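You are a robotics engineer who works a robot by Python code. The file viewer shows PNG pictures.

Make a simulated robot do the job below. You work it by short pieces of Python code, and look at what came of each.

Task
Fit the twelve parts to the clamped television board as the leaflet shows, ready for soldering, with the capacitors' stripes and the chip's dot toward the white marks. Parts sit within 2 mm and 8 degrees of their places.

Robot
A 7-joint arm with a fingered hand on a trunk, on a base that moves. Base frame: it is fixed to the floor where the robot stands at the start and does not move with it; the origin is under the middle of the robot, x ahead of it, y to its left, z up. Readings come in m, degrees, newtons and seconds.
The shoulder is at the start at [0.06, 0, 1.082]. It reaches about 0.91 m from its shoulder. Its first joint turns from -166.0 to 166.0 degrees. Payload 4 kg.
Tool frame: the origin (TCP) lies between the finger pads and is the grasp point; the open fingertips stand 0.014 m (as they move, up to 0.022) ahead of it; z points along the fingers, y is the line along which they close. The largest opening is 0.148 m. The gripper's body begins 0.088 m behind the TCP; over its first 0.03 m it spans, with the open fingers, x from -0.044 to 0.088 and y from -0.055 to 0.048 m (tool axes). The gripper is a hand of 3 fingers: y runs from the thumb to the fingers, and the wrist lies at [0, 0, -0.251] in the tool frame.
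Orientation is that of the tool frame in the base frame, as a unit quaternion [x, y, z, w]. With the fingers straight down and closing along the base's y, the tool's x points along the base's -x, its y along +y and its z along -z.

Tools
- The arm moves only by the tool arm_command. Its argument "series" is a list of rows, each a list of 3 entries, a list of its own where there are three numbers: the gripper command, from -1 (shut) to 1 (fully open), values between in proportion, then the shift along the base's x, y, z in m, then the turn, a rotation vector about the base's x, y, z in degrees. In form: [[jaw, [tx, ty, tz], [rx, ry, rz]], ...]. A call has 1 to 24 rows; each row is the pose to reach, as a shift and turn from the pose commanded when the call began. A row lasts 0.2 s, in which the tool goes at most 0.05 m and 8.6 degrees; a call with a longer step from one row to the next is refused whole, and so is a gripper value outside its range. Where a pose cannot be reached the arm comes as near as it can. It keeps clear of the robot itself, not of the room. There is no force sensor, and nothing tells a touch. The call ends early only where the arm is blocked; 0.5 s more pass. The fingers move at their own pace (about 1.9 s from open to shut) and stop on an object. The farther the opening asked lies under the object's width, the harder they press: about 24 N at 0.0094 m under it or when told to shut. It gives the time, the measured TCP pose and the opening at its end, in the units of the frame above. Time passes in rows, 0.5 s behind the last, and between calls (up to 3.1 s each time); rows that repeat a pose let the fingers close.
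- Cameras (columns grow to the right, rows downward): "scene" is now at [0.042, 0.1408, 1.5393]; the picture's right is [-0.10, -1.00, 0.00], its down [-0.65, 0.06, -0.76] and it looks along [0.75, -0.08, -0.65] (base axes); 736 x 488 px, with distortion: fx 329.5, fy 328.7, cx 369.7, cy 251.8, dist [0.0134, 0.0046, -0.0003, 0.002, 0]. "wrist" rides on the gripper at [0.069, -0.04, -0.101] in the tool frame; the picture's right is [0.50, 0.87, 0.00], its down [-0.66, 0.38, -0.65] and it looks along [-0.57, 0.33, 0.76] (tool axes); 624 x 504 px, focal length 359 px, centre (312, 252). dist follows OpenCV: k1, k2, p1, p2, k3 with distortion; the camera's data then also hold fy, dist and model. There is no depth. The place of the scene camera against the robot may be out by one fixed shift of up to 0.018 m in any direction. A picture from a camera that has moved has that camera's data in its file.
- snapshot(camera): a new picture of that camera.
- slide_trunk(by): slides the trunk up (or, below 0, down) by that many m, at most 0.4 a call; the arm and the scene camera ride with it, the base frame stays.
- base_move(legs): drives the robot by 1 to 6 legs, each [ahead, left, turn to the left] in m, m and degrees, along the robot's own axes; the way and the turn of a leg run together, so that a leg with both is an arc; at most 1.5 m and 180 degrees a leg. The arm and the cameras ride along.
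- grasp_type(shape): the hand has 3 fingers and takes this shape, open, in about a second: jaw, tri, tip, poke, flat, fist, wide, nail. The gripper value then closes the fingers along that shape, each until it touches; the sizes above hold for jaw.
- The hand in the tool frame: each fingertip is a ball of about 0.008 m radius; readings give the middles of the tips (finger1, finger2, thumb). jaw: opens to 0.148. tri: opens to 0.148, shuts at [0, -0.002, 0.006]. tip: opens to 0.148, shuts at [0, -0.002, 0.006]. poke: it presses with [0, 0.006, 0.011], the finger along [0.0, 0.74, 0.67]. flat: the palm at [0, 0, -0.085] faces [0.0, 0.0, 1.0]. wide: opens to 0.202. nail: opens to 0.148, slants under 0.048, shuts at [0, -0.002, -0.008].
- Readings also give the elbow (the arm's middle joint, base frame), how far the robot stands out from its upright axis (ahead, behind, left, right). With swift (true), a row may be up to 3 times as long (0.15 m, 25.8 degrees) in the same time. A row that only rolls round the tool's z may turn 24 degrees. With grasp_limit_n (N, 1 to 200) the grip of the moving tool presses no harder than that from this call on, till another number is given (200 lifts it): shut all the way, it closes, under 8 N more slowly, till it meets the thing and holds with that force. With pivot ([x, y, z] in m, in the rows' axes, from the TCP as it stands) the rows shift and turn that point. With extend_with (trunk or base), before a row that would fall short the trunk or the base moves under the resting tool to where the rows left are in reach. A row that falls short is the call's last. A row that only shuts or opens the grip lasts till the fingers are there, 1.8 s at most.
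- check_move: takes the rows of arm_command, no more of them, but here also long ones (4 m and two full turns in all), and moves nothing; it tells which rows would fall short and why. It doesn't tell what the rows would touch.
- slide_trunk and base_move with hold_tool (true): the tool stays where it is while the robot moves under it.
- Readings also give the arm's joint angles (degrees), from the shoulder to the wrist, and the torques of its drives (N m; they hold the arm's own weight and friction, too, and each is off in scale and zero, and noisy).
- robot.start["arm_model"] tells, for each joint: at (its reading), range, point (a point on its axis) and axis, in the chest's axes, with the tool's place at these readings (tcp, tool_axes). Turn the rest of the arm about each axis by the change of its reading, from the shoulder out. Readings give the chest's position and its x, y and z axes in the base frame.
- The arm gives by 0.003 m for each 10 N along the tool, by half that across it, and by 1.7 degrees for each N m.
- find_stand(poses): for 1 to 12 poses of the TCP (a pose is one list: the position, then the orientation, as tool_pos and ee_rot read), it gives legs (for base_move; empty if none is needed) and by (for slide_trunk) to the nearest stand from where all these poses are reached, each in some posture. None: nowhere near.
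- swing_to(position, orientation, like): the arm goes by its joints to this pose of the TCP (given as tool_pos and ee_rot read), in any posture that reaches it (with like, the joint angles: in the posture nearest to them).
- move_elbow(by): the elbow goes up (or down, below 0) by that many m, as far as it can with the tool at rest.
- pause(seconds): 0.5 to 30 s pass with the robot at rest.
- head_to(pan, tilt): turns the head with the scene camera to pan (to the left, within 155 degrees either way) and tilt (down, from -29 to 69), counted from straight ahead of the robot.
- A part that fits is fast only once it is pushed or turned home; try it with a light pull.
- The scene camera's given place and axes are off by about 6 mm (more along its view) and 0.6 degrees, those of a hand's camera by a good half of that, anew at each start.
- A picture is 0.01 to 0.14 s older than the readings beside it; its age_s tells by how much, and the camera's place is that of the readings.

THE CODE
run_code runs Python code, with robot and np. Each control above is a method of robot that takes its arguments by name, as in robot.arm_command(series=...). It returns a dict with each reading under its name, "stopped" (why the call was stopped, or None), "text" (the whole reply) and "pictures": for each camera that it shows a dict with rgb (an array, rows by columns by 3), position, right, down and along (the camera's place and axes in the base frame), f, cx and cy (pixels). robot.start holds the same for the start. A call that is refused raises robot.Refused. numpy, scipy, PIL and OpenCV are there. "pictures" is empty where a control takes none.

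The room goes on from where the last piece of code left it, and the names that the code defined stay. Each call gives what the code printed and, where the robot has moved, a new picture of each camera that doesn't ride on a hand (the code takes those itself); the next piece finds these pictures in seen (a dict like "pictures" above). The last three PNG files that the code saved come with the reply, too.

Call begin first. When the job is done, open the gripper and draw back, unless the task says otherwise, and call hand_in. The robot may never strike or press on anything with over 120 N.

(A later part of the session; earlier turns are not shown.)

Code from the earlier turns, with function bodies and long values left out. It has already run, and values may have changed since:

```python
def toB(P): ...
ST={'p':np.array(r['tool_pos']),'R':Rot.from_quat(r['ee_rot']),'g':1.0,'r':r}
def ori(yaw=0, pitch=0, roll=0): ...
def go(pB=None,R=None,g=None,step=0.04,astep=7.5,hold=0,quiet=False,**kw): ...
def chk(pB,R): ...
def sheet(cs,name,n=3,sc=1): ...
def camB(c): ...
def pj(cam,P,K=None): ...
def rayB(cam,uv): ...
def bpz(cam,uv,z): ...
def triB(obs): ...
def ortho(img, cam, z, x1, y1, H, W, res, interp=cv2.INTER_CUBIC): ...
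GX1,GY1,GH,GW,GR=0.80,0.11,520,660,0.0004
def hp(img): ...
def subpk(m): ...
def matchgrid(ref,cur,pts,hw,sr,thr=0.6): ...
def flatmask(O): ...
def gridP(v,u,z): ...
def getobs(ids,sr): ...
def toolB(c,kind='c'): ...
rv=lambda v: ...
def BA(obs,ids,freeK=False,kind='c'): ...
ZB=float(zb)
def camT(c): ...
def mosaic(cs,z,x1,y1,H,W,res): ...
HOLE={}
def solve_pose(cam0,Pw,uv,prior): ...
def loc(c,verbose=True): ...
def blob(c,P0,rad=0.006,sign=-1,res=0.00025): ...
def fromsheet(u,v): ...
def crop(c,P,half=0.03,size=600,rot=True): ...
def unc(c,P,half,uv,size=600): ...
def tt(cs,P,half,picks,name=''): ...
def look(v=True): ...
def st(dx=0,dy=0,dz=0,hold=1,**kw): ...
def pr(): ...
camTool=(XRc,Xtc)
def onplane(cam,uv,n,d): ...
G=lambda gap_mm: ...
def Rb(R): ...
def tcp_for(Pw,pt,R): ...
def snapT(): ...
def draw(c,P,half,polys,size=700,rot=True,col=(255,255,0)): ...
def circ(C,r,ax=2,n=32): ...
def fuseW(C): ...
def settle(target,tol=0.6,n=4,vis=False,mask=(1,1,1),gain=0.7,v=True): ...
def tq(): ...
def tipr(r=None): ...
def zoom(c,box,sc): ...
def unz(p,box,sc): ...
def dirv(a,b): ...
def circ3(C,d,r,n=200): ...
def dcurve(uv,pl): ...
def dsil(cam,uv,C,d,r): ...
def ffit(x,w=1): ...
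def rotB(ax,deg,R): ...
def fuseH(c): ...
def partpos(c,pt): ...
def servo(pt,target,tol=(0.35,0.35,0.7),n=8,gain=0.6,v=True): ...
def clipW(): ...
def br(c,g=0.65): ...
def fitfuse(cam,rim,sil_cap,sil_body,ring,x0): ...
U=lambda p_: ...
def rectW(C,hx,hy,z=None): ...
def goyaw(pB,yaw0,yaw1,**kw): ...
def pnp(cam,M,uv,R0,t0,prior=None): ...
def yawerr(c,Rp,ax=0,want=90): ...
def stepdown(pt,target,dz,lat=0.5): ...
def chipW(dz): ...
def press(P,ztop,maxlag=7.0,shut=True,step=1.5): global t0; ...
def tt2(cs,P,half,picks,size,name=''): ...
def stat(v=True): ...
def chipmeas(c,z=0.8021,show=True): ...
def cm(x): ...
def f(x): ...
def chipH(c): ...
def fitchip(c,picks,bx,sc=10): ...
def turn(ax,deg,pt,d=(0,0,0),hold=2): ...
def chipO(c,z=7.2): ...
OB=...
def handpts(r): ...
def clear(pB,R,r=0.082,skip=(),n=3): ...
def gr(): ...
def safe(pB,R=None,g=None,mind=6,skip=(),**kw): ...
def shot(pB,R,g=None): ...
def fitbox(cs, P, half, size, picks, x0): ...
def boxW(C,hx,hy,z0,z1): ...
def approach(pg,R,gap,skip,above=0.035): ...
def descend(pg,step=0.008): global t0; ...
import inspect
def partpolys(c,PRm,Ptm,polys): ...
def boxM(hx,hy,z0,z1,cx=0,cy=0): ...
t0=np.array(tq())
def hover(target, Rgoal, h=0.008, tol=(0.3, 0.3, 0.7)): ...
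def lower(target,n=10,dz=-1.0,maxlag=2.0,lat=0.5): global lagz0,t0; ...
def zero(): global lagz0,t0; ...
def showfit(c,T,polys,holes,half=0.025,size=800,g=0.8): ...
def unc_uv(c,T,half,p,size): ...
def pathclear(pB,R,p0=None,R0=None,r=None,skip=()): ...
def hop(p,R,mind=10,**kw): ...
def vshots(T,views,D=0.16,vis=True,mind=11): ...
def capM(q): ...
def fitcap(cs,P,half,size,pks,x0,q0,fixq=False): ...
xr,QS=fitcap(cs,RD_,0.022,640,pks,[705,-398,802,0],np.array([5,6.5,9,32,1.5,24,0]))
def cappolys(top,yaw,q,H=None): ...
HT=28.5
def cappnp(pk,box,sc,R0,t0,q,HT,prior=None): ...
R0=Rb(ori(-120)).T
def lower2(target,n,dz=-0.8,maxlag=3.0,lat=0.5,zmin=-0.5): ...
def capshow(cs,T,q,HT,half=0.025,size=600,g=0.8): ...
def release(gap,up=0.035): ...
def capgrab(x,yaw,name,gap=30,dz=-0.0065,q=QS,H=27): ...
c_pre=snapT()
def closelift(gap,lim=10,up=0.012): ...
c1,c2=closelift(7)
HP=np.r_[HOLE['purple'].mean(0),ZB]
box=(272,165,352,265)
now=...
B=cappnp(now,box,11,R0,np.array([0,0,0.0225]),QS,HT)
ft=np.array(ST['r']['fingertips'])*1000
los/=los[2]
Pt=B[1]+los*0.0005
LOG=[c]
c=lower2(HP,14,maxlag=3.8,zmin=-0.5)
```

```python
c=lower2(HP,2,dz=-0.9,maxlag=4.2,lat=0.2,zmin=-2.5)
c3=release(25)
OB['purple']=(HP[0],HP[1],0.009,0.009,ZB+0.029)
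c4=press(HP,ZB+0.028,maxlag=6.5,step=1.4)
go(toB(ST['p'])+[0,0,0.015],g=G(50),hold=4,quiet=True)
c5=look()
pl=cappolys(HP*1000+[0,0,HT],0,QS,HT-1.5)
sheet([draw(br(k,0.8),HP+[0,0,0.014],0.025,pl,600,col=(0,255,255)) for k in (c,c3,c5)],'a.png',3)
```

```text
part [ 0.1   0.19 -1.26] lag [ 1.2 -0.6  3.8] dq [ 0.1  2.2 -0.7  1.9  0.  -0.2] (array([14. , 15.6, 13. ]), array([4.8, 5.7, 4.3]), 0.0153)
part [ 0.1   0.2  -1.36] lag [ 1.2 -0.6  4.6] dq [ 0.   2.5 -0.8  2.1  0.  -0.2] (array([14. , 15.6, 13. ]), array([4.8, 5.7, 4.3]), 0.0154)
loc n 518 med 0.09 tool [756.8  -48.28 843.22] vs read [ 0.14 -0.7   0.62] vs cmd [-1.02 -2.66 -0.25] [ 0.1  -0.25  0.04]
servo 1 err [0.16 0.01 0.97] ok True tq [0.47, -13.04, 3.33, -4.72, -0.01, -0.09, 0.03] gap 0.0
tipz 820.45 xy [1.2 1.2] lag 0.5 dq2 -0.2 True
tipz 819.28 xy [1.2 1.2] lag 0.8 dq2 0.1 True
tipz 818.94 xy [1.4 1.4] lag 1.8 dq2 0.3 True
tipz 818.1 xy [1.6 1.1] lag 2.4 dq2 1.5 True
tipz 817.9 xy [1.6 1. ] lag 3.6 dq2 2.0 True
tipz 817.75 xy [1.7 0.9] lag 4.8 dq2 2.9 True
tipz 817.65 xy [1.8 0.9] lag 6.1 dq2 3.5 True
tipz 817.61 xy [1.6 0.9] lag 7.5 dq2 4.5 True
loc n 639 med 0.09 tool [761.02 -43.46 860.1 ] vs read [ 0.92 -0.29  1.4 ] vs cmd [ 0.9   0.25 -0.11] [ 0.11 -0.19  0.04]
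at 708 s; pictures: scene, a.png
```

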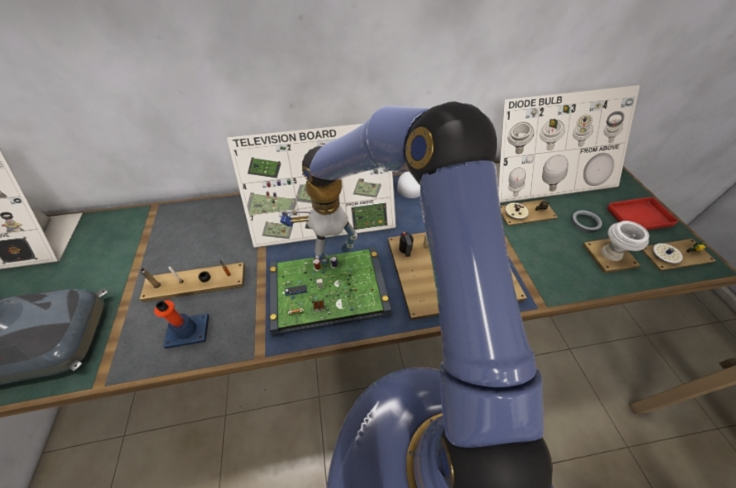

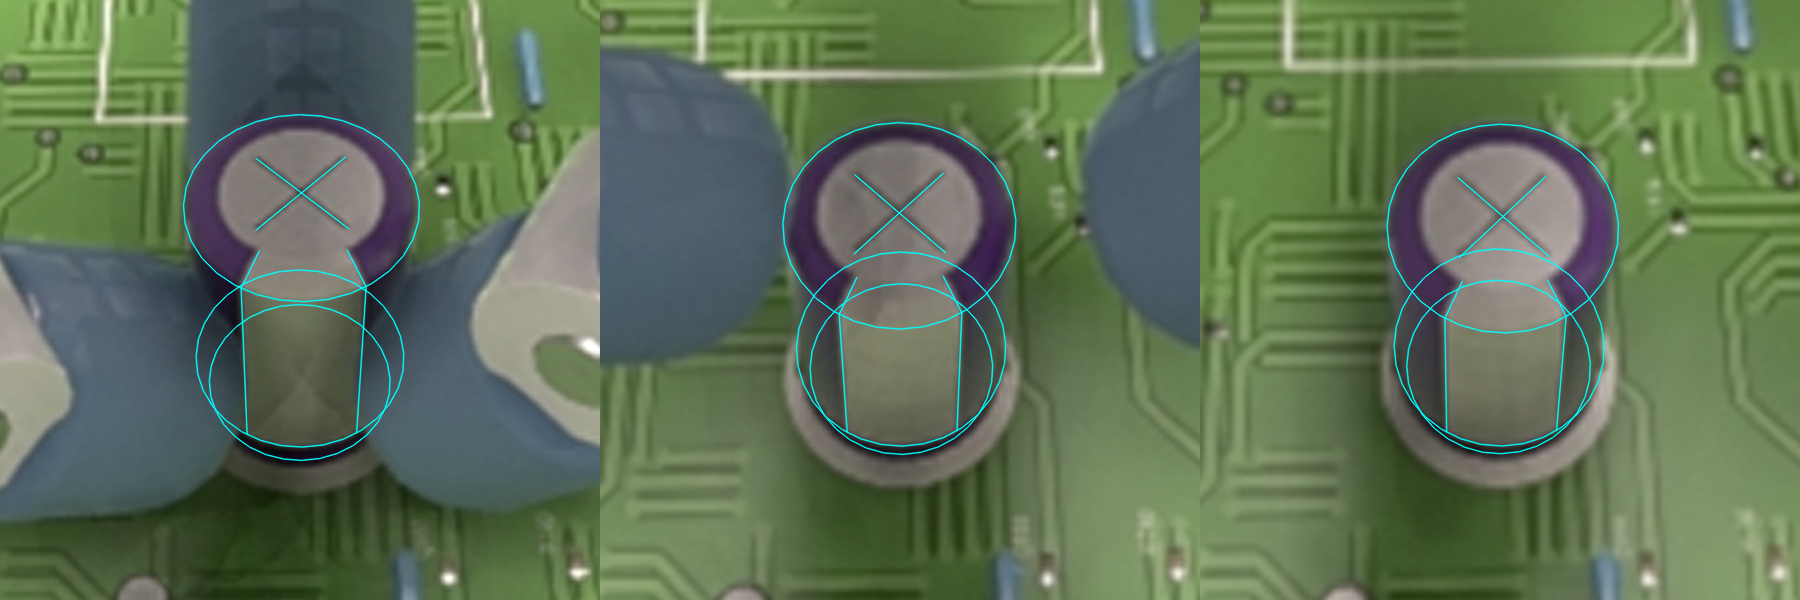

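```python
HG=np.r_[HOLE['green'].mean(0),ZB]
for y in (-120,-130,-140,-150): print(y,clear(HG+[0,0,0.020],ori(y),0.0215,n=4,skip=('board',)))
go(toB(ST['p'])+[0,0,0.04],step=0.02,quiet=True)
safe(np.array([0.68,-0.25,0.9]),ori(-90),G(60),quiet=True)
safe(np.array([0.70,-0.47,0.89]),ori(-70),quiet=True)
GR=np.array([0.7052,-0.472,0.789])
cs=vshots(GR,[(-70,15),(0,15)],D=0.15,vis=False)
sheet([crop(br(c,0.7),GR,0.022,640)[0] for c in cs],'a.png',2)
```

```text
-120 [(-1.6, 'c3'), (4.8, 'c5'), (11.5, 'c2'), (11.9, 'purple')]
-130 [(1.4, 'c3'), (7.7, 'c5'), (8.6, 'purple'), (11.8, 'c4')]
-140 [(4.8, 'c3'), (7.3, 'purple'), (11.1, 'c5'), (11.5, 'c4')]
-150 [(6.5, 'box'), (6.8, 'purple'), (8.4, 'c3'), (12.7, 'c4')]
at 717 s; pictures: scene, a.png
```

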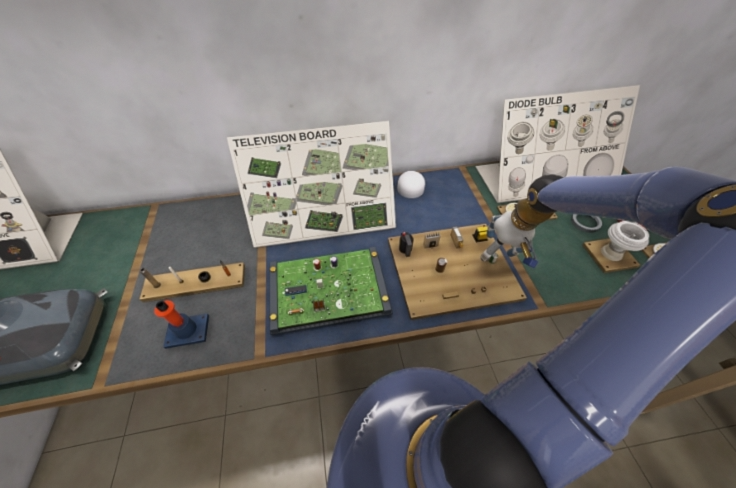

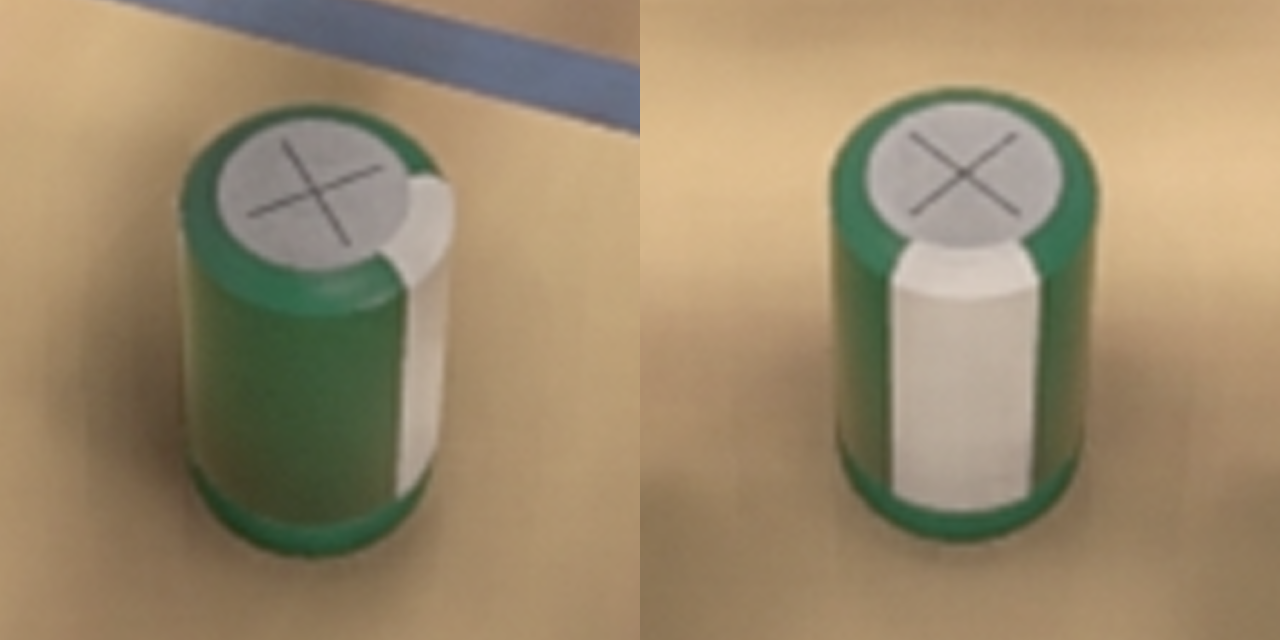

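```python
pks=[{'c':(316,192),45:(349,247),135:(383,166),225:(285,140),315:(247,217),'im':(378,252),'ip':(409,176),'sm':(410,288),'bm':(397,496)},
{'c':(324,174),45:(270,214),135:(379,215),225:(378,132),315:(270,131),'im':(270,238),'ip':(380,239),'sm':(250,279),'sp':(400,282),'bm':(252,495),'bp':(392,496)}]
xg,_=fitcap(cs,GR,0.022,640,pks,[705,-472,803,90],QS,True)
xg2=xg.copy();xg2[2]=803.2
print(clear(xg2[:3]/1000-[0,0,0.0065],ori(-55),0.023,('greenT',)))
c_pre=capgrab(xg2,-55,'greenT')
```

```text
top [ 705.34 -472.06  802.82] yaw 89.8 q [ 4.94  6.38  9.08 30.56  1.35 22.9  -0.11] off [-0.3 -0.1  1.   0.3  0.1 -1. ] res 0.71
[(6.7, 'tray'), (18.2, 'table'), (18.8, 'trT')]
clear [(6.7, 'tray'), (18.2, 'table'), (18.8, 'trT')]
settle 2 [ 0.98 -0.11  0.4 ] cmd-target [-0.31  0.18  1.19]
settle 3 [-0.89  0.41  0.6 ] cmd-target [-0.93  1.91 -0.31]
dq [-0.1 -0.3 -0.   0.   0.   0.1  0. ]
[ 704.4545 -471.6421  797.3   ] [ 704.4143 -470.1456  796.393 ] (array([23. , 23.1, 23.4]), array([5.3, 5.7, 5.9]), 0.0317)
at 725 s; pictures: scene, a.png
```

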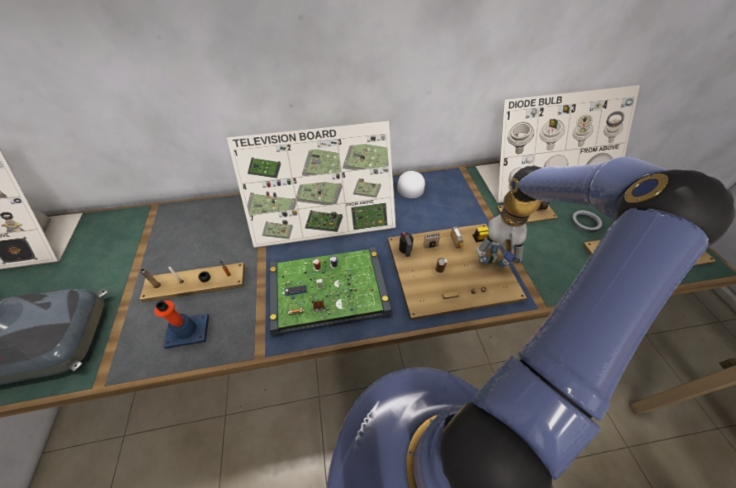

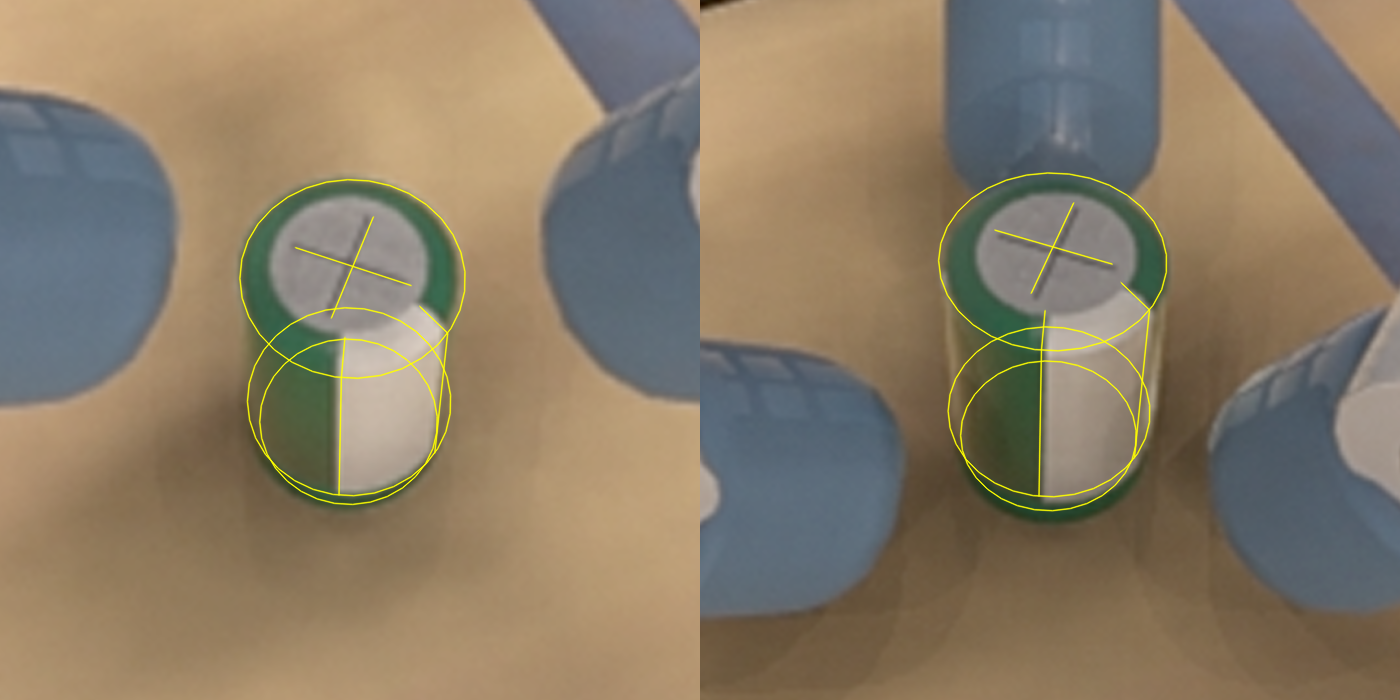

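```python
c1,c2=closelift(7)
box=(267,160,357,270)
sheet([zoom(br(k,0.7),box,7) for k in (c_pre,c1,c2)],'a.png',3)
```

```text
(array([13.7, 14.2, 13.9]), array([5.2, 5.8, 4.5]), 0.0173) [-0.2 -0.1 -0.2  0.  -0.   0.   0. ] [ 704.4545 -471.6421  797.2   ]
(array([13.7, 14.2, 13.9]), array([5.2, 5.8, 4.5]), 0.0173) [-0.3  0.  -0.2 -0.2 -0.   0.1  0. ]
at 729 s; pictures: scene, a.png
```

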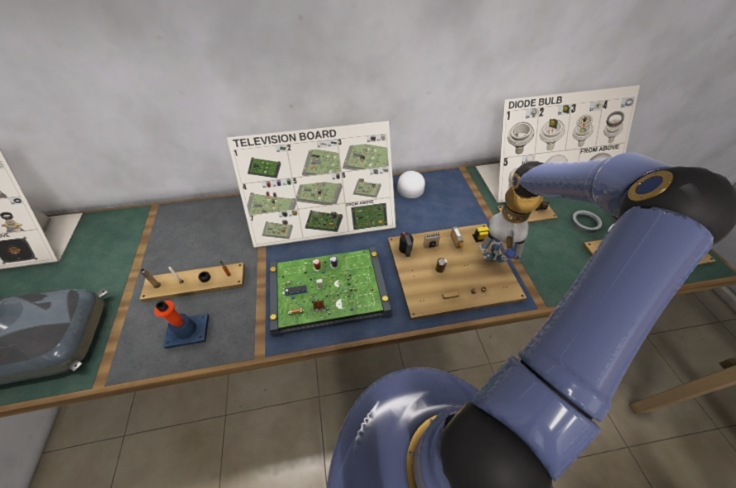

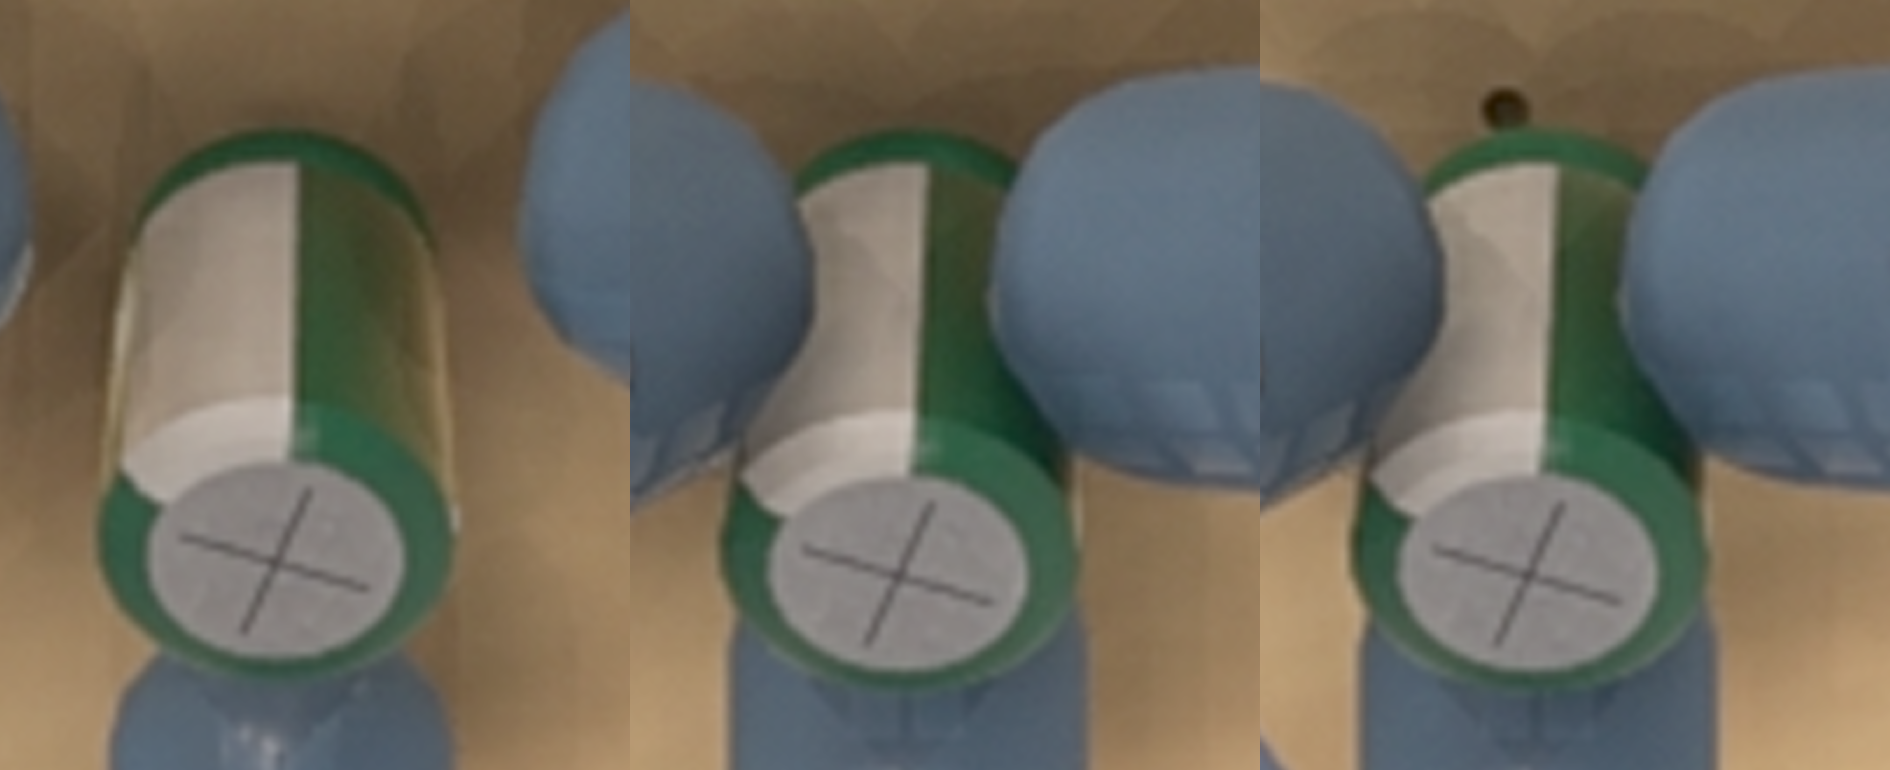

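```python
del OB['greenT']
go(toB(ST['p'])+[0,0,0.085],step=0.015,quiet=True)
safe(np.array([0.68,-0.22,0.9]),ori(-100),quiet=True,step=0.03)
safe(HG+[0,0,0.105],ori(-145),quiet=True,step=0.03)
safe(HG+[0,0,0.045],quiet=True,step=0.015,hold=2)
c=look();print(tipr())
box=(268,165,348,265)
sheet([zoom(br(c_pre,0.7),box,11),zoom(br(c,0.8),box,11)],'a.png',2)
```

```text
Traceback (most recent call last):
  File "code151", line 6, in <module>
    c=look();print(tipr())
  File "code32", line 3, in look
    c=snap();loc(c,v);return c
             ~~~^^^^^
  File "code24", line 18, in loc
    m=matchgrid(REF,hp(ortho(c['rgb'],cam,ZB,GX1,GY1,GH,GW,GR)),ptsB,10,sr,0.72)
                       ~~~~~^^^^^^^^^^^^^^^^^^^^^^^^^^^^^^^^^^
  File "code17", line 26, in ortho
    X=x1-np.arange(H)[:,None]*res+np.zeros((1,W)); Y=y1-np.arange(W)[None,:]*res+np.zeros((H,1))
      ~~~~~~~~~~~~~~~~~~~~~~~~~~~^~~~~~~~~~~~~~~~
ValueError: operands could not be broadcast together with shapes (520,3) (1,660)
at 736 s; pictures: scene
```

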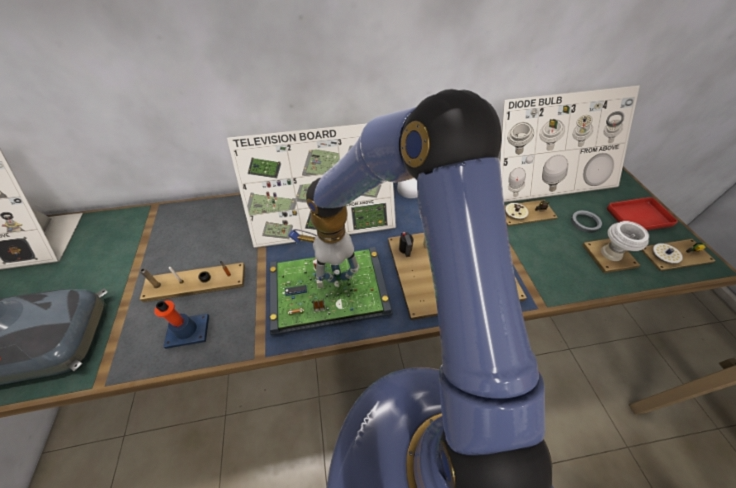

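```python
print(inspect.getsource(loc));print(GX1,GY1,GH,GW)
import types
used=set()
def names(co):
    s=set(co.co_names)
    for k in co.co_consts:
        if isinstance(k,types.CodeType): s|=names(k)
    return s
for n,f in list(globals().items()):
    if isinstance(f,types.FunctionType): used|=names(f.__code__)
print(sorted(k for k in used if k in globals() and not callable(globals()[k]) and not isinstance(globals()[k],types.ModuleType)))
```

```text
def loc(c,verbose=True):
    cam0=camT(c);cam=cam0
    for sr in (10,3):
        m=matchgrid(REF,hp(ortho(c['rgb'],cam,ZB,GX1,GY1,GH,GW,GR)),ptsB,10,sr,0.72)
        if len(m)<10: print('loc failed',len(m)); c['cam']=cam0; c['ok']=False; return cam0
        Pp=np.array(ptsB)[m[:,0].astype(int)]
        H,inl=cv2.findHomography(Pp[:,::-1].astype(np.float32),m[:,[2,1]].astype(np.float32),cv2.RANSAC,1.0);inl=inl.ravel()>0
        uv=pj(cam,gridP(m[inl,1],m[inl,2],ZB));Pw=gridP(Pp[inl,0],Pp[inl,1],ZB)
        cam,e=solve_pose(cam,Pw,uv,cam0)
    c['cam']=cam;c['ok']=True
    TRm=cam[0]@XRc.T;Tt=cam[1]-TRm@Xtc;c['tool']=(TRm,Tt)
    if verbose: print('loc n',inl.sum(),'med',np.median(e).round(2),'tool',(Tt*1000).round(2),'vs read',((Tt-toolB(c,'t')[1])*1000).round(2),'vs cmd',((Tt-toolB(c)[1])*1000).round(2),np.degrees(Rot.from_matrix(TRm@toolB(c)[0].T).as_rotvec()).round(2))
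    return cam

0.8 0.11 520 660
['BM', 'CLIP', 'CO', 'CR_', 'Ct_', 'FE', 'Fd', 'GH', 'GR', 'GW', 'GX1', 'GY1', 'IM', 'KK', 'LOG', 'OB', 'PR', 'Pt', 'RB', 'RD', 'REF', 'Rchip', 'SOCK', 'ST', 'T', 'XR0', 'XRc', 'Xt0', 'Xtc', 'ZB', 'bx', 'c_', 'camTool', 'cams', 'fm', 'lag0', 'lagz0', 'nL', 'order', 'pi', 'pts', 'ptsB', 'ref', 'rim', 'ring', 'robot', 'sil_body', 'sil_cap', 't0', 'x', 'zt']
at 736 s; pictures: none, as the robot has not moved
```

```python
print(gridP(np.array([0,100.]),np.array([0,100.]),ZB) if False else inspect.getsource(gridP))
GRN=GR.copy();GR=0.0004
c=look();print(tipr())
box=(268,165,348,265)
sheet([zoom(br(c_pre,0.7),box,11),zoom(br(c,0.8),box,11)],'a.png',2)
```

```text
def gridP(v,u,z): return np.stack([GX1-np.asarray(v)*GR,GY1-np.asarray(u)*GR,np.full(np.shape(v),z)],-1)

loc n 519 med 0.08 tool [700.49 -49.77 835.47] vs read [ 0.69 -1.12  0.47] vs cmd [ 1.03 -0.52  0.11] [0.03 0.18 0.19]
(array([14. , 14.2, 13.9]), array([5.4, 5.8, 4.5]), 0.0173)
at 736 s; pictures: a.png
```

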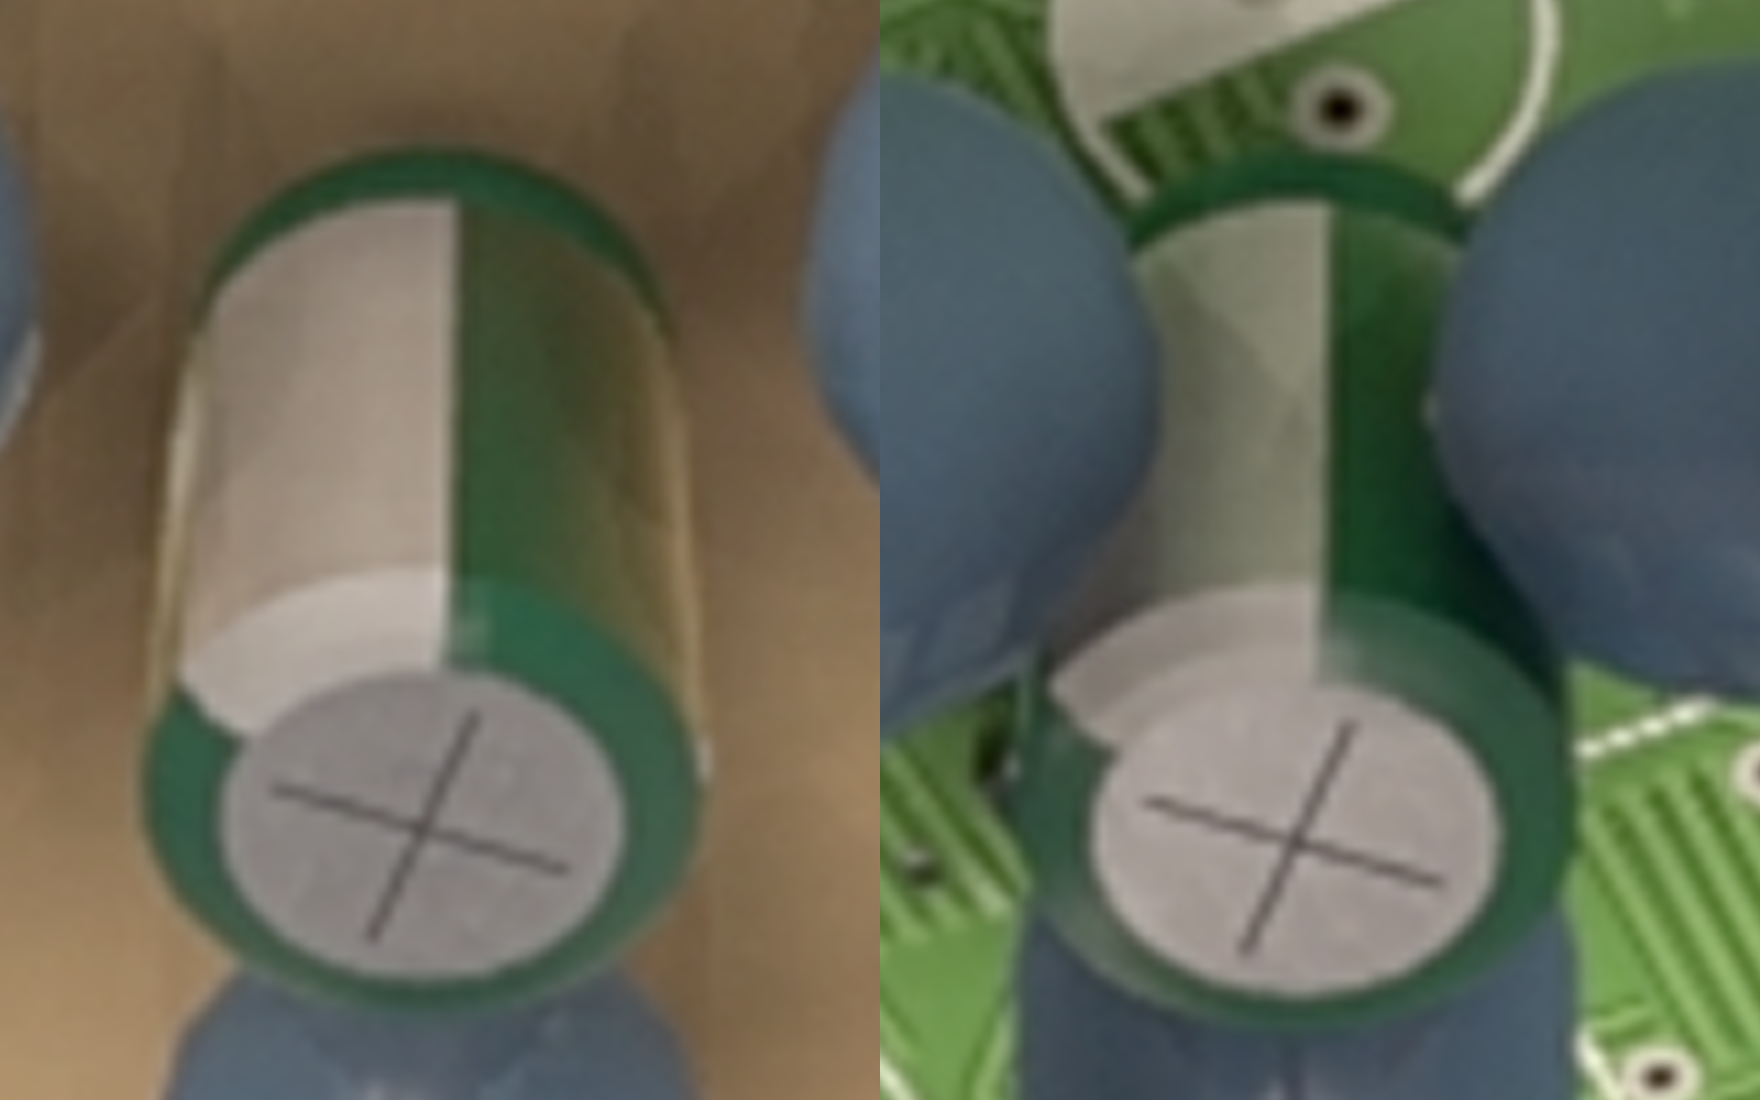

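```python
R0g=Rb(ori(-145)).T
pre={'c':(423,828),45:(476,707),135:(271,788),225:(371,943),315:(570,873),'im':(441,671),'ip':(243,739),'sm':(449,568),'sp':(180,672),'bm':(459,198)}
now={'c':(417,841),45:(473,720),135:(262,801),225:(364,958),315:(565,886),'im':(436,684),'ip':(235,750),'sm':(445,583),'sp':(168,683),'bm':(453,203)}
A=cappnp(pre,box,11,R0g,np.array([0,0,0.0225]),QS,HT)
B=cappnp(now,box,11,R0g,np.array([0,0,0.0225]),QS,HT)
ft=np.array(ST['r']['fingertips'])*1000;print(ft.mean(0))
B=cappnp(now,box,11,R0g,np.array([-0.0003,0,0.022]),QS,HT,prior=[.1,.1,.1,.0006,.0006,.0006])
PR,Pt=B
c=hover(HG,np.eye(3),h=0.0075,tol=(.25,.25,.7));zero()
LOG=[c]
c=lower2(HG,14,maxlag=3.8,zmin=-0.5)
capshow([LOG[0],LOG[-3],LOG[-1]],HG,QS,HT)
```

```text
pos [ 0.01 -0.06 22.1 ] rot [-0.2  0.3 -0.1] res 0.5 sd [0.3 0.4 0.4] [0.32 0.23 0.53]
pos [ 0.47 -0.64 20.7 ] rot [0.  0.4 0.3] res 0.5 sd [0.3 0.4 0.4] [0.32 0.23 0.52]
[-0.2333 -0.3333  5.2333]
pos [ 0.08 -0.41 21.39] rot [0.  0.6 0.3] res 0.58 sd [0.3 0.4 0.4] [0.24 0.19 0.37]
rot fix [-0.39  0.28  0.09]
servo 5 err [-0.04  0.05 -0.29] ok True tq [0.54, -11.66, 2.87, -4.12, 0.03, 0.14, 0.02] gap 0.0172
rot left [-0.07 -0.28 -0.09]
lag0 -0.51
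part [0.06 0.12 6.34] lag [ 1.1 -0.7 -0.6] dq [ 0.1 -0.5  0.1 -0.2  0.1  0.1] (array([13.6, 14.2, 13.9]), array([5.3, 5.8, 4.5]), 0.0169)
part [0.07 0.11 6.41] lag [ 1.2 -0.7  0.3] dq [ 0.  -0.  -0.1 -0.3 -0.  -0.1] (array([13.6, 14.2, 13.9]), array([5.3, 5.8, 4.5]), 0.0169)
part [0.14 0.13 6.36] lag [ 1.3 -0.6  1. ] dq [-0.   0.1 -0.1 -0.3 -0.  -0.1] (array([13.6, 14.2, 13.9]), array([5.3, 5.8, 4.5]), 0.0169)
part [-0.34  0.39  5.62] lag [ 0.8 -0.3  1.1] dq [-0.2  0.3 -0.1  0.8  0.1  0.1] (array([13.6, 14.2, 13.9]), array([5.3, 5.8, 4.5]), 0.0169)
part [-0.29 -0.23  5.04] lag [ 0.7 -0.7  1.3] dq [ 0.5  0.8 -0.4  0.9  0.   0.3] (array([13.6, 14.2, 13.9]), array([5.3, 5.8, 4.5]), 0.0169)
part [-0.19 -0.13  4.8 ] lag [ 0.7 -0.7  1.9] dq [ 0.1  1.  -0.6  0.8 -0.   0.2] (array([13.6, 14.2, 13.9]), array([5.3, 5.8, 4.5]), 0.0172)
part [-0.19 -0.14  4.8 ] lag [ 0.6 -0.8  2.7] dq [ 0.1  1.1 -0.6  0.8 -0.   0.2] (array([13.6, 14.2, 13.9]), array([5.3, 5.8, 4.5]), 0.0172)
part [-0.11  0.01  3.75] lag [ 0.6 -0.7  2.4] dq [-0.2  1.7 -0.7  0.9 -0.   0. ] (array([13.1, 14.2, 13.9]), array([5.3, 5.8, 4.5]), 0.0178)
part [ 0.51 -0.    3.19] lag [ 1.2 -0.7  2.7] dq [ 0.2  1.6 -0.7  0.3 -0.1 -0.2] (array([13.1, 14.2, 13.9]), array([5.3, 5.8, 4.5]), 0.0179)
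part [-0.12 -0.2   2.64] lag [ 0.7 -0.9  2.9] dq [-0.2  2.1 -1.   1.  -0.   0.3] (array([13.6, 14.2, 13.9]), array([4.7, 5.8, 4.5]), 0.0178)
part [-0.08  0.23  2.51] lag [ 0.7 -0.6  3.6] dq [ 0.   1.7 -0.7  1.1  0.   0. ] (array([13.6, 14.2, 13.9]), array([4.7, 5.8, 4.5]), 0.0179)
at 746 s; pictures: scene, a.png
```

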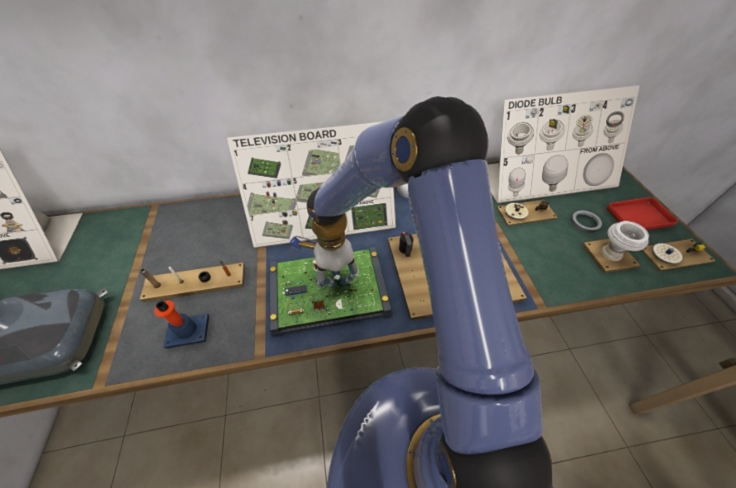

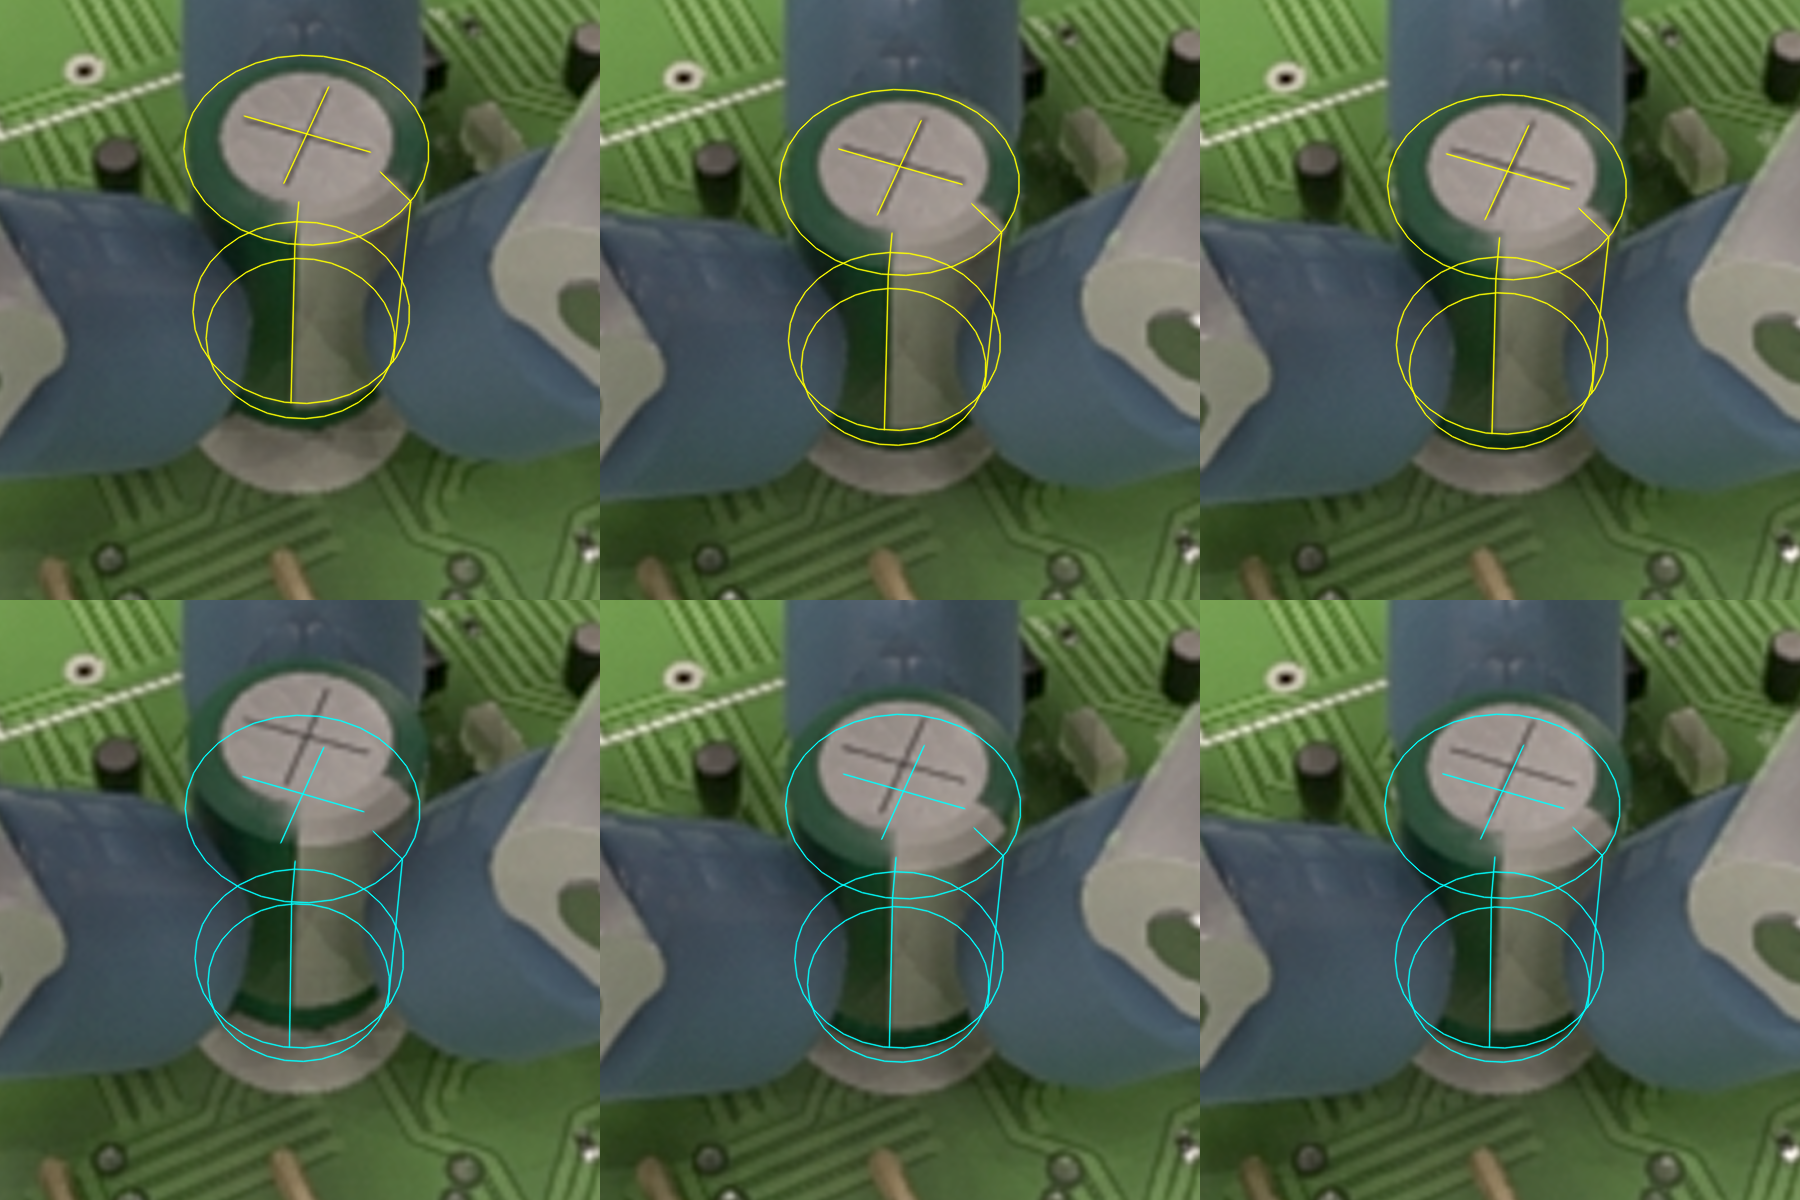

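```python
c=lower2(HG,8,dz=-0.9,maxlag=5.5,lat=0.3,zmin=-1.5)
capshow(LOG[-3:],HG,QS,HT)
```

```text
part [-0.05  0.16  1.67] lag [ 0.7 -0.6  3.6] dq [ 0.5  2.2 -1.2  1.9 -0.1  0.1] (array([13.6, 14.8, 13.9]), array([4.7, 4. , 4.5]), 0.0178)
part [ 0.01 -0.2  -0.08] lag [ 0.8 -0.9  2.8] dq [ 0.2  2.2 -1.3  1.5 -0.2  0.1] (array([13.6, 14.8, 13.9]), array([4.7, 4. , 4.5]), 0.0179)
part [ 0.11  0.03 -0.74] lag [ 0.9 -0.7  3. ] dq [-0.1  2.3 -0.9  1.4 -0.   0. ] (array([13.6, 14.8, 13.9]), array([4.7, 4. , 4.5]), 0.0179)
part [ 0.18  0.14 -1.17] lag [ 1.  -0.6  3.5] dq [-0.2  2.9 -0.7  2.   0.1 -0.2] (array([13.6, 14.8, 13.9]), array([4.7, 4. , 4.5]), 0.0182)
part [ 0.19  0.17 -1.18] lag [ 1.  -0.5  4.4] dq [-0.3  3.1 -0.6  1.9  0.1 -0.2] (array([13.6, 14.8, 13.9]), array([4.7, 4. , 4.5]), 0.0182)
part [ 0.17  0.02 -1.54] lag [ 1.1 -0.7  4.9] dq [ 0.3  3.8 -1.4  2.8 -0.1  0.1] (array([13.6, 14.8, 14.4]), array([4.7, 4. , 4. ]), 0.0183)
at 749 s; pictures: scene, a.png
```

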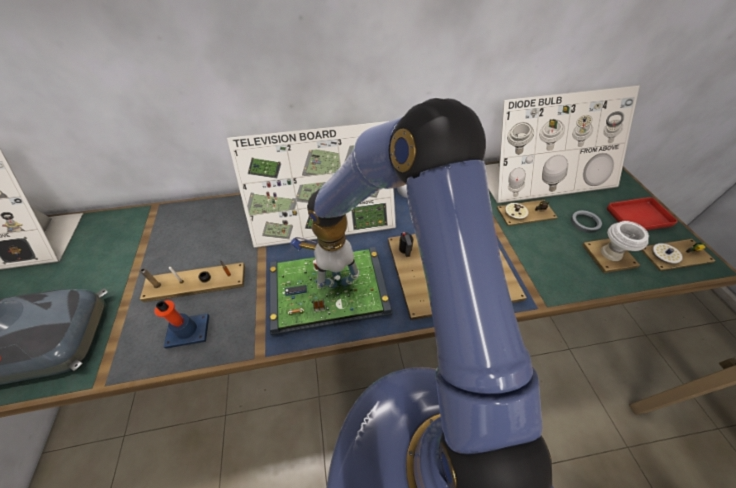

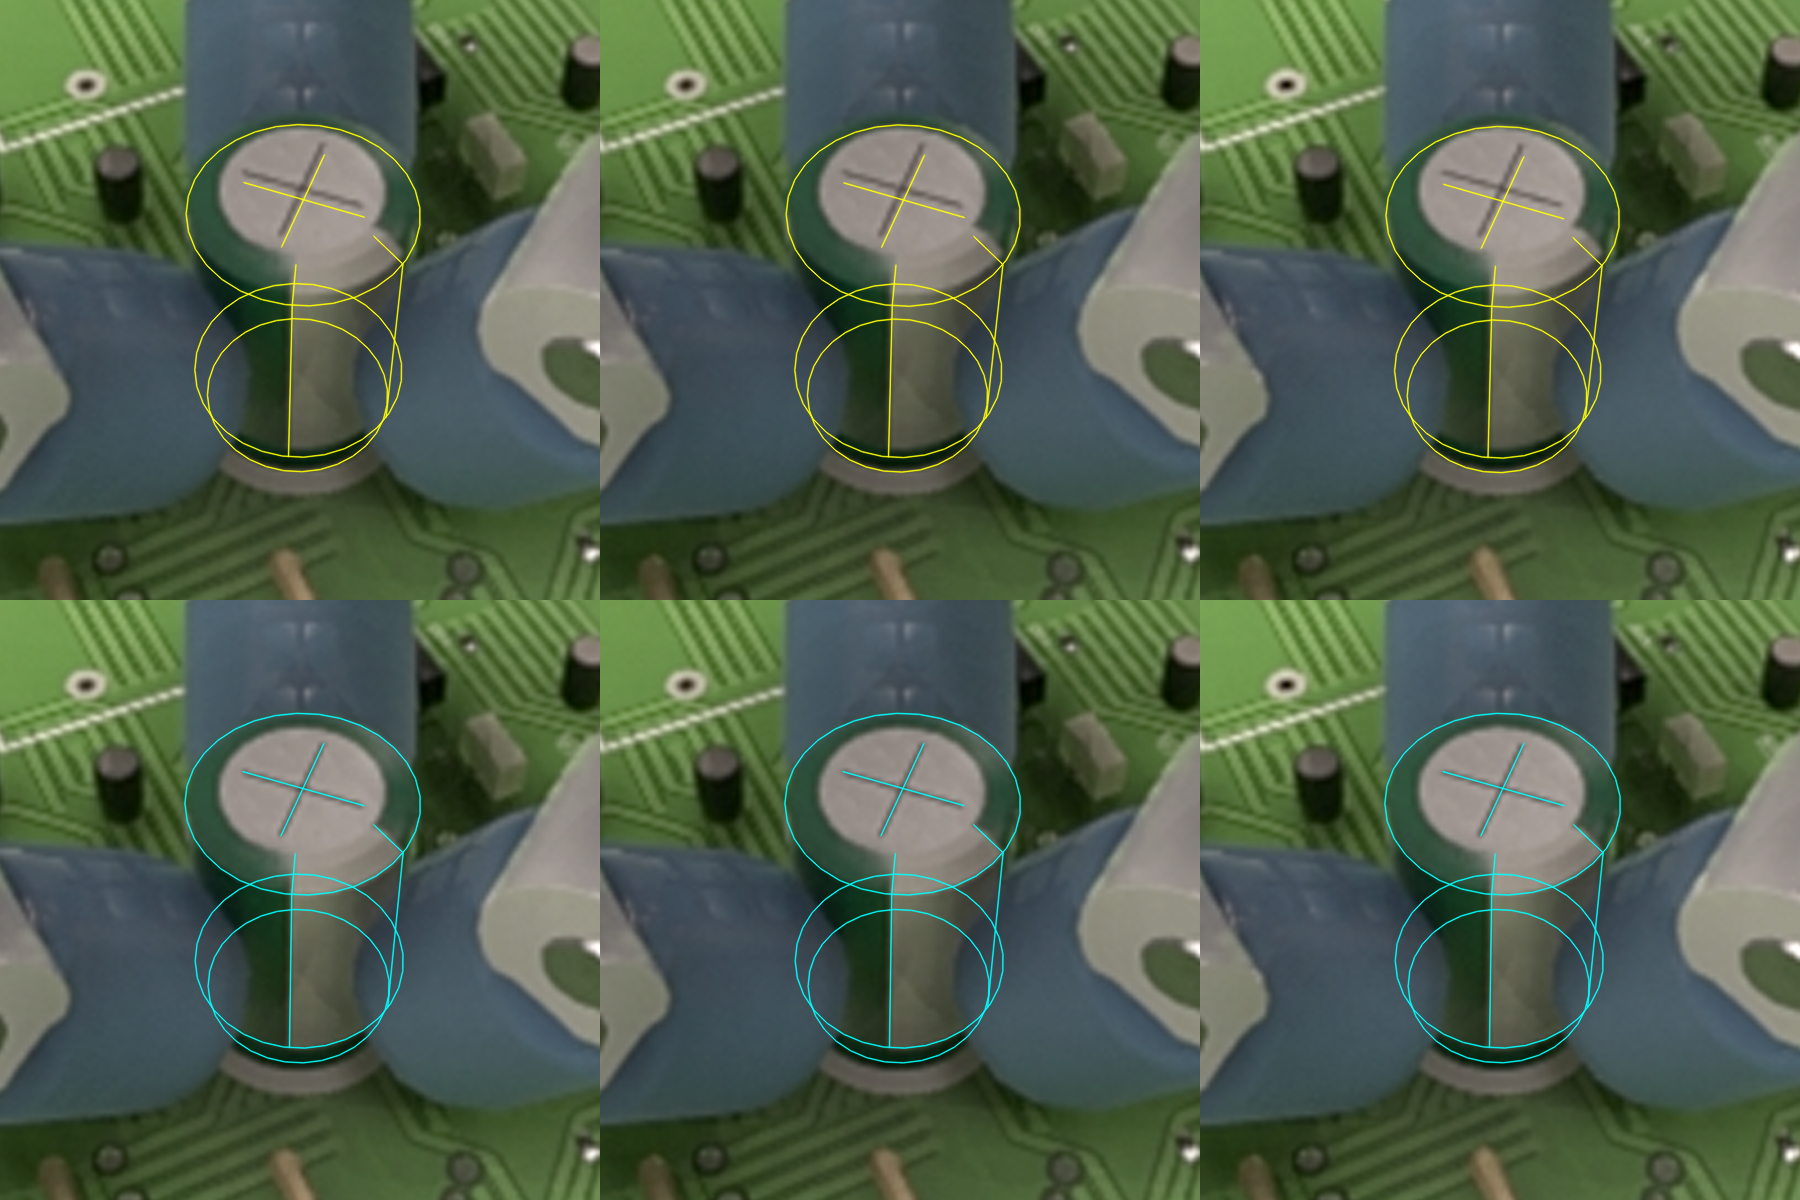

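```python
c3=release(26)
OB['green']=(HG[0],HG[1],0.009,0.009,ZB+0.029)
c4=press(HG,ZB+0.028,maxlag=6,step=1.5)
go(toB(ST['p'])+[0,0,0.015],g=G(50),hold=4,quiet=True)
c5=look()
pl=cappolys(HG*1000+[0,0,HT],0,QS,HT-1.5)
sheet([draw(br(k,0.8),HG+[0,0,0.014],0.025,pl,600,col=(0,255,255)) for k in (c3,c5)],'a.png',2)
HBR=np.r_[HOLE['brown'].mean(0),ZB]
for y in (-100,-110,-120,-130,-140,-150): print(y,clear(HBR+[0,0,0.027],ori(y),0.025,n=4,skip=('board',)))
go(toB(ST['p'])+[0,0,0.04],step=0.02,quiet=True)
safe(np.array([0.68,-0.2,0.9]),ori(-70),G(60),quiet=True)
safe(np.array([0.70,-0.324,0.90]),ori(-20),quiet=True)
BRN=np.array([0.7053,-0.324,0.793])
for y in (40,50,60): print(y,chk(BRN+[0,0,0.01],ori(y))[:150],clear(BRN+[0,0,0.01],ori(y),0.026,('brownT',)))
cs=vshots(BRN,[(-10,15),(65,15)],D=0.155,vis=False)
sheet([crop(br(c,0.7),BRN,0.028,640)[0] for c in cs],'b.png',2)
```

```text
loc n 519 med 0.09 tool [698.69 -50.11 846.21] vs read [0.85 0.11 0.91] vs cmd [-0.07 -1.29  1.69] [-0.02 -0.06  0.1 ]
servo 1 err [-0.22  0.34  0.96] ok True tq [0.58, -11.68, 2.84, -4.63, 0.02, -0.01, 0.02] gap 0.0
tipz 819.68 xy [ 0.6 -0.9] lag -0.1 dq2 0.1 True
tipz 818.49 xy [ 0.7 -0.7] lag 0.2 dq2 -0.2 True
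tipz 818.4 xy [ 0.7 -0.7] lag 1.6 dq2 1.6 True
tipz 818.13 xy [ 1.1 -0.1] lag 2.8 dq2 1.6 True
tipz 818.05 xy [ 0.9 -0.1] lag 4.2 dq2 2.8 True
tipz 817.75 xy [1.2 0. ] lag 5.4 dq2 4.4 True
tipz 817.65 xy [1.3 0.1] lag 6.8 dq2 5.4 True
loc n 583 med 0.07 tool [699.17 -49.56 859.58] vs read [-0.7   0.03  0.18] vs cmd [-0.33 -1.28  0.79] [-0.04 -0.08  0.1 ]
-100 [(4.2, 'c6'), (9.3, 'c5'), (10.7, 'c4'), (11.5, 'choke')]
-110 [(6.2, 'c5'), (6.9, 'c6'), (11.5, 'c4'), (15.8, 'c8')]
-120 [(3.7, 'c5'), (10.2, 'c6'), (12.3, 'c8'), (13.7, 'c4')]
-130 [(2.4, 'c5'), (9.4, 'c8'), (10.8, 'green'), (12.4, 'c7')]
-140 [(2.4, 'c5'), (7.4, 'c8'), (9.1, 'c7'), (9.3, 'green')]
-150 [(2.8, 'c5'), (6.8, 'c7'), (7.0, 'c8'), (7.3, 'choke')]
40 every row is in reach
fingertips at the last pose, as now bent (base frame): [[0.746, 0.016, 0.797], [0.771, 0.077, 0.797], [0.811, 0.025, 0.797]] [(13.0, 'tray'), (24.5, 'table'), (25.0, 'flyT')]
50 every row is in reach
fingertips at the last pose, as now bent (base frame): [[0.75, 0.011, 0.797], [0.764, 0.076, 0.797], [0.813, 0.031, 0.797]] [(13.0, 'tray'), (24.5, 'table'), (26.4, 'sinkT')]
60 every row is in reach
fingertips at the last pose, as now bent (base frame): [[0.755, 0.007, 0.797], [0.758, 0.073, 0.797], [0.814, 0.038, 0.797]] [(13.0, 'tray'), (21.1, 'sinkT'), (24.5, 'table')]
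at 772 s; pictures: scene, a.png, b.png
```

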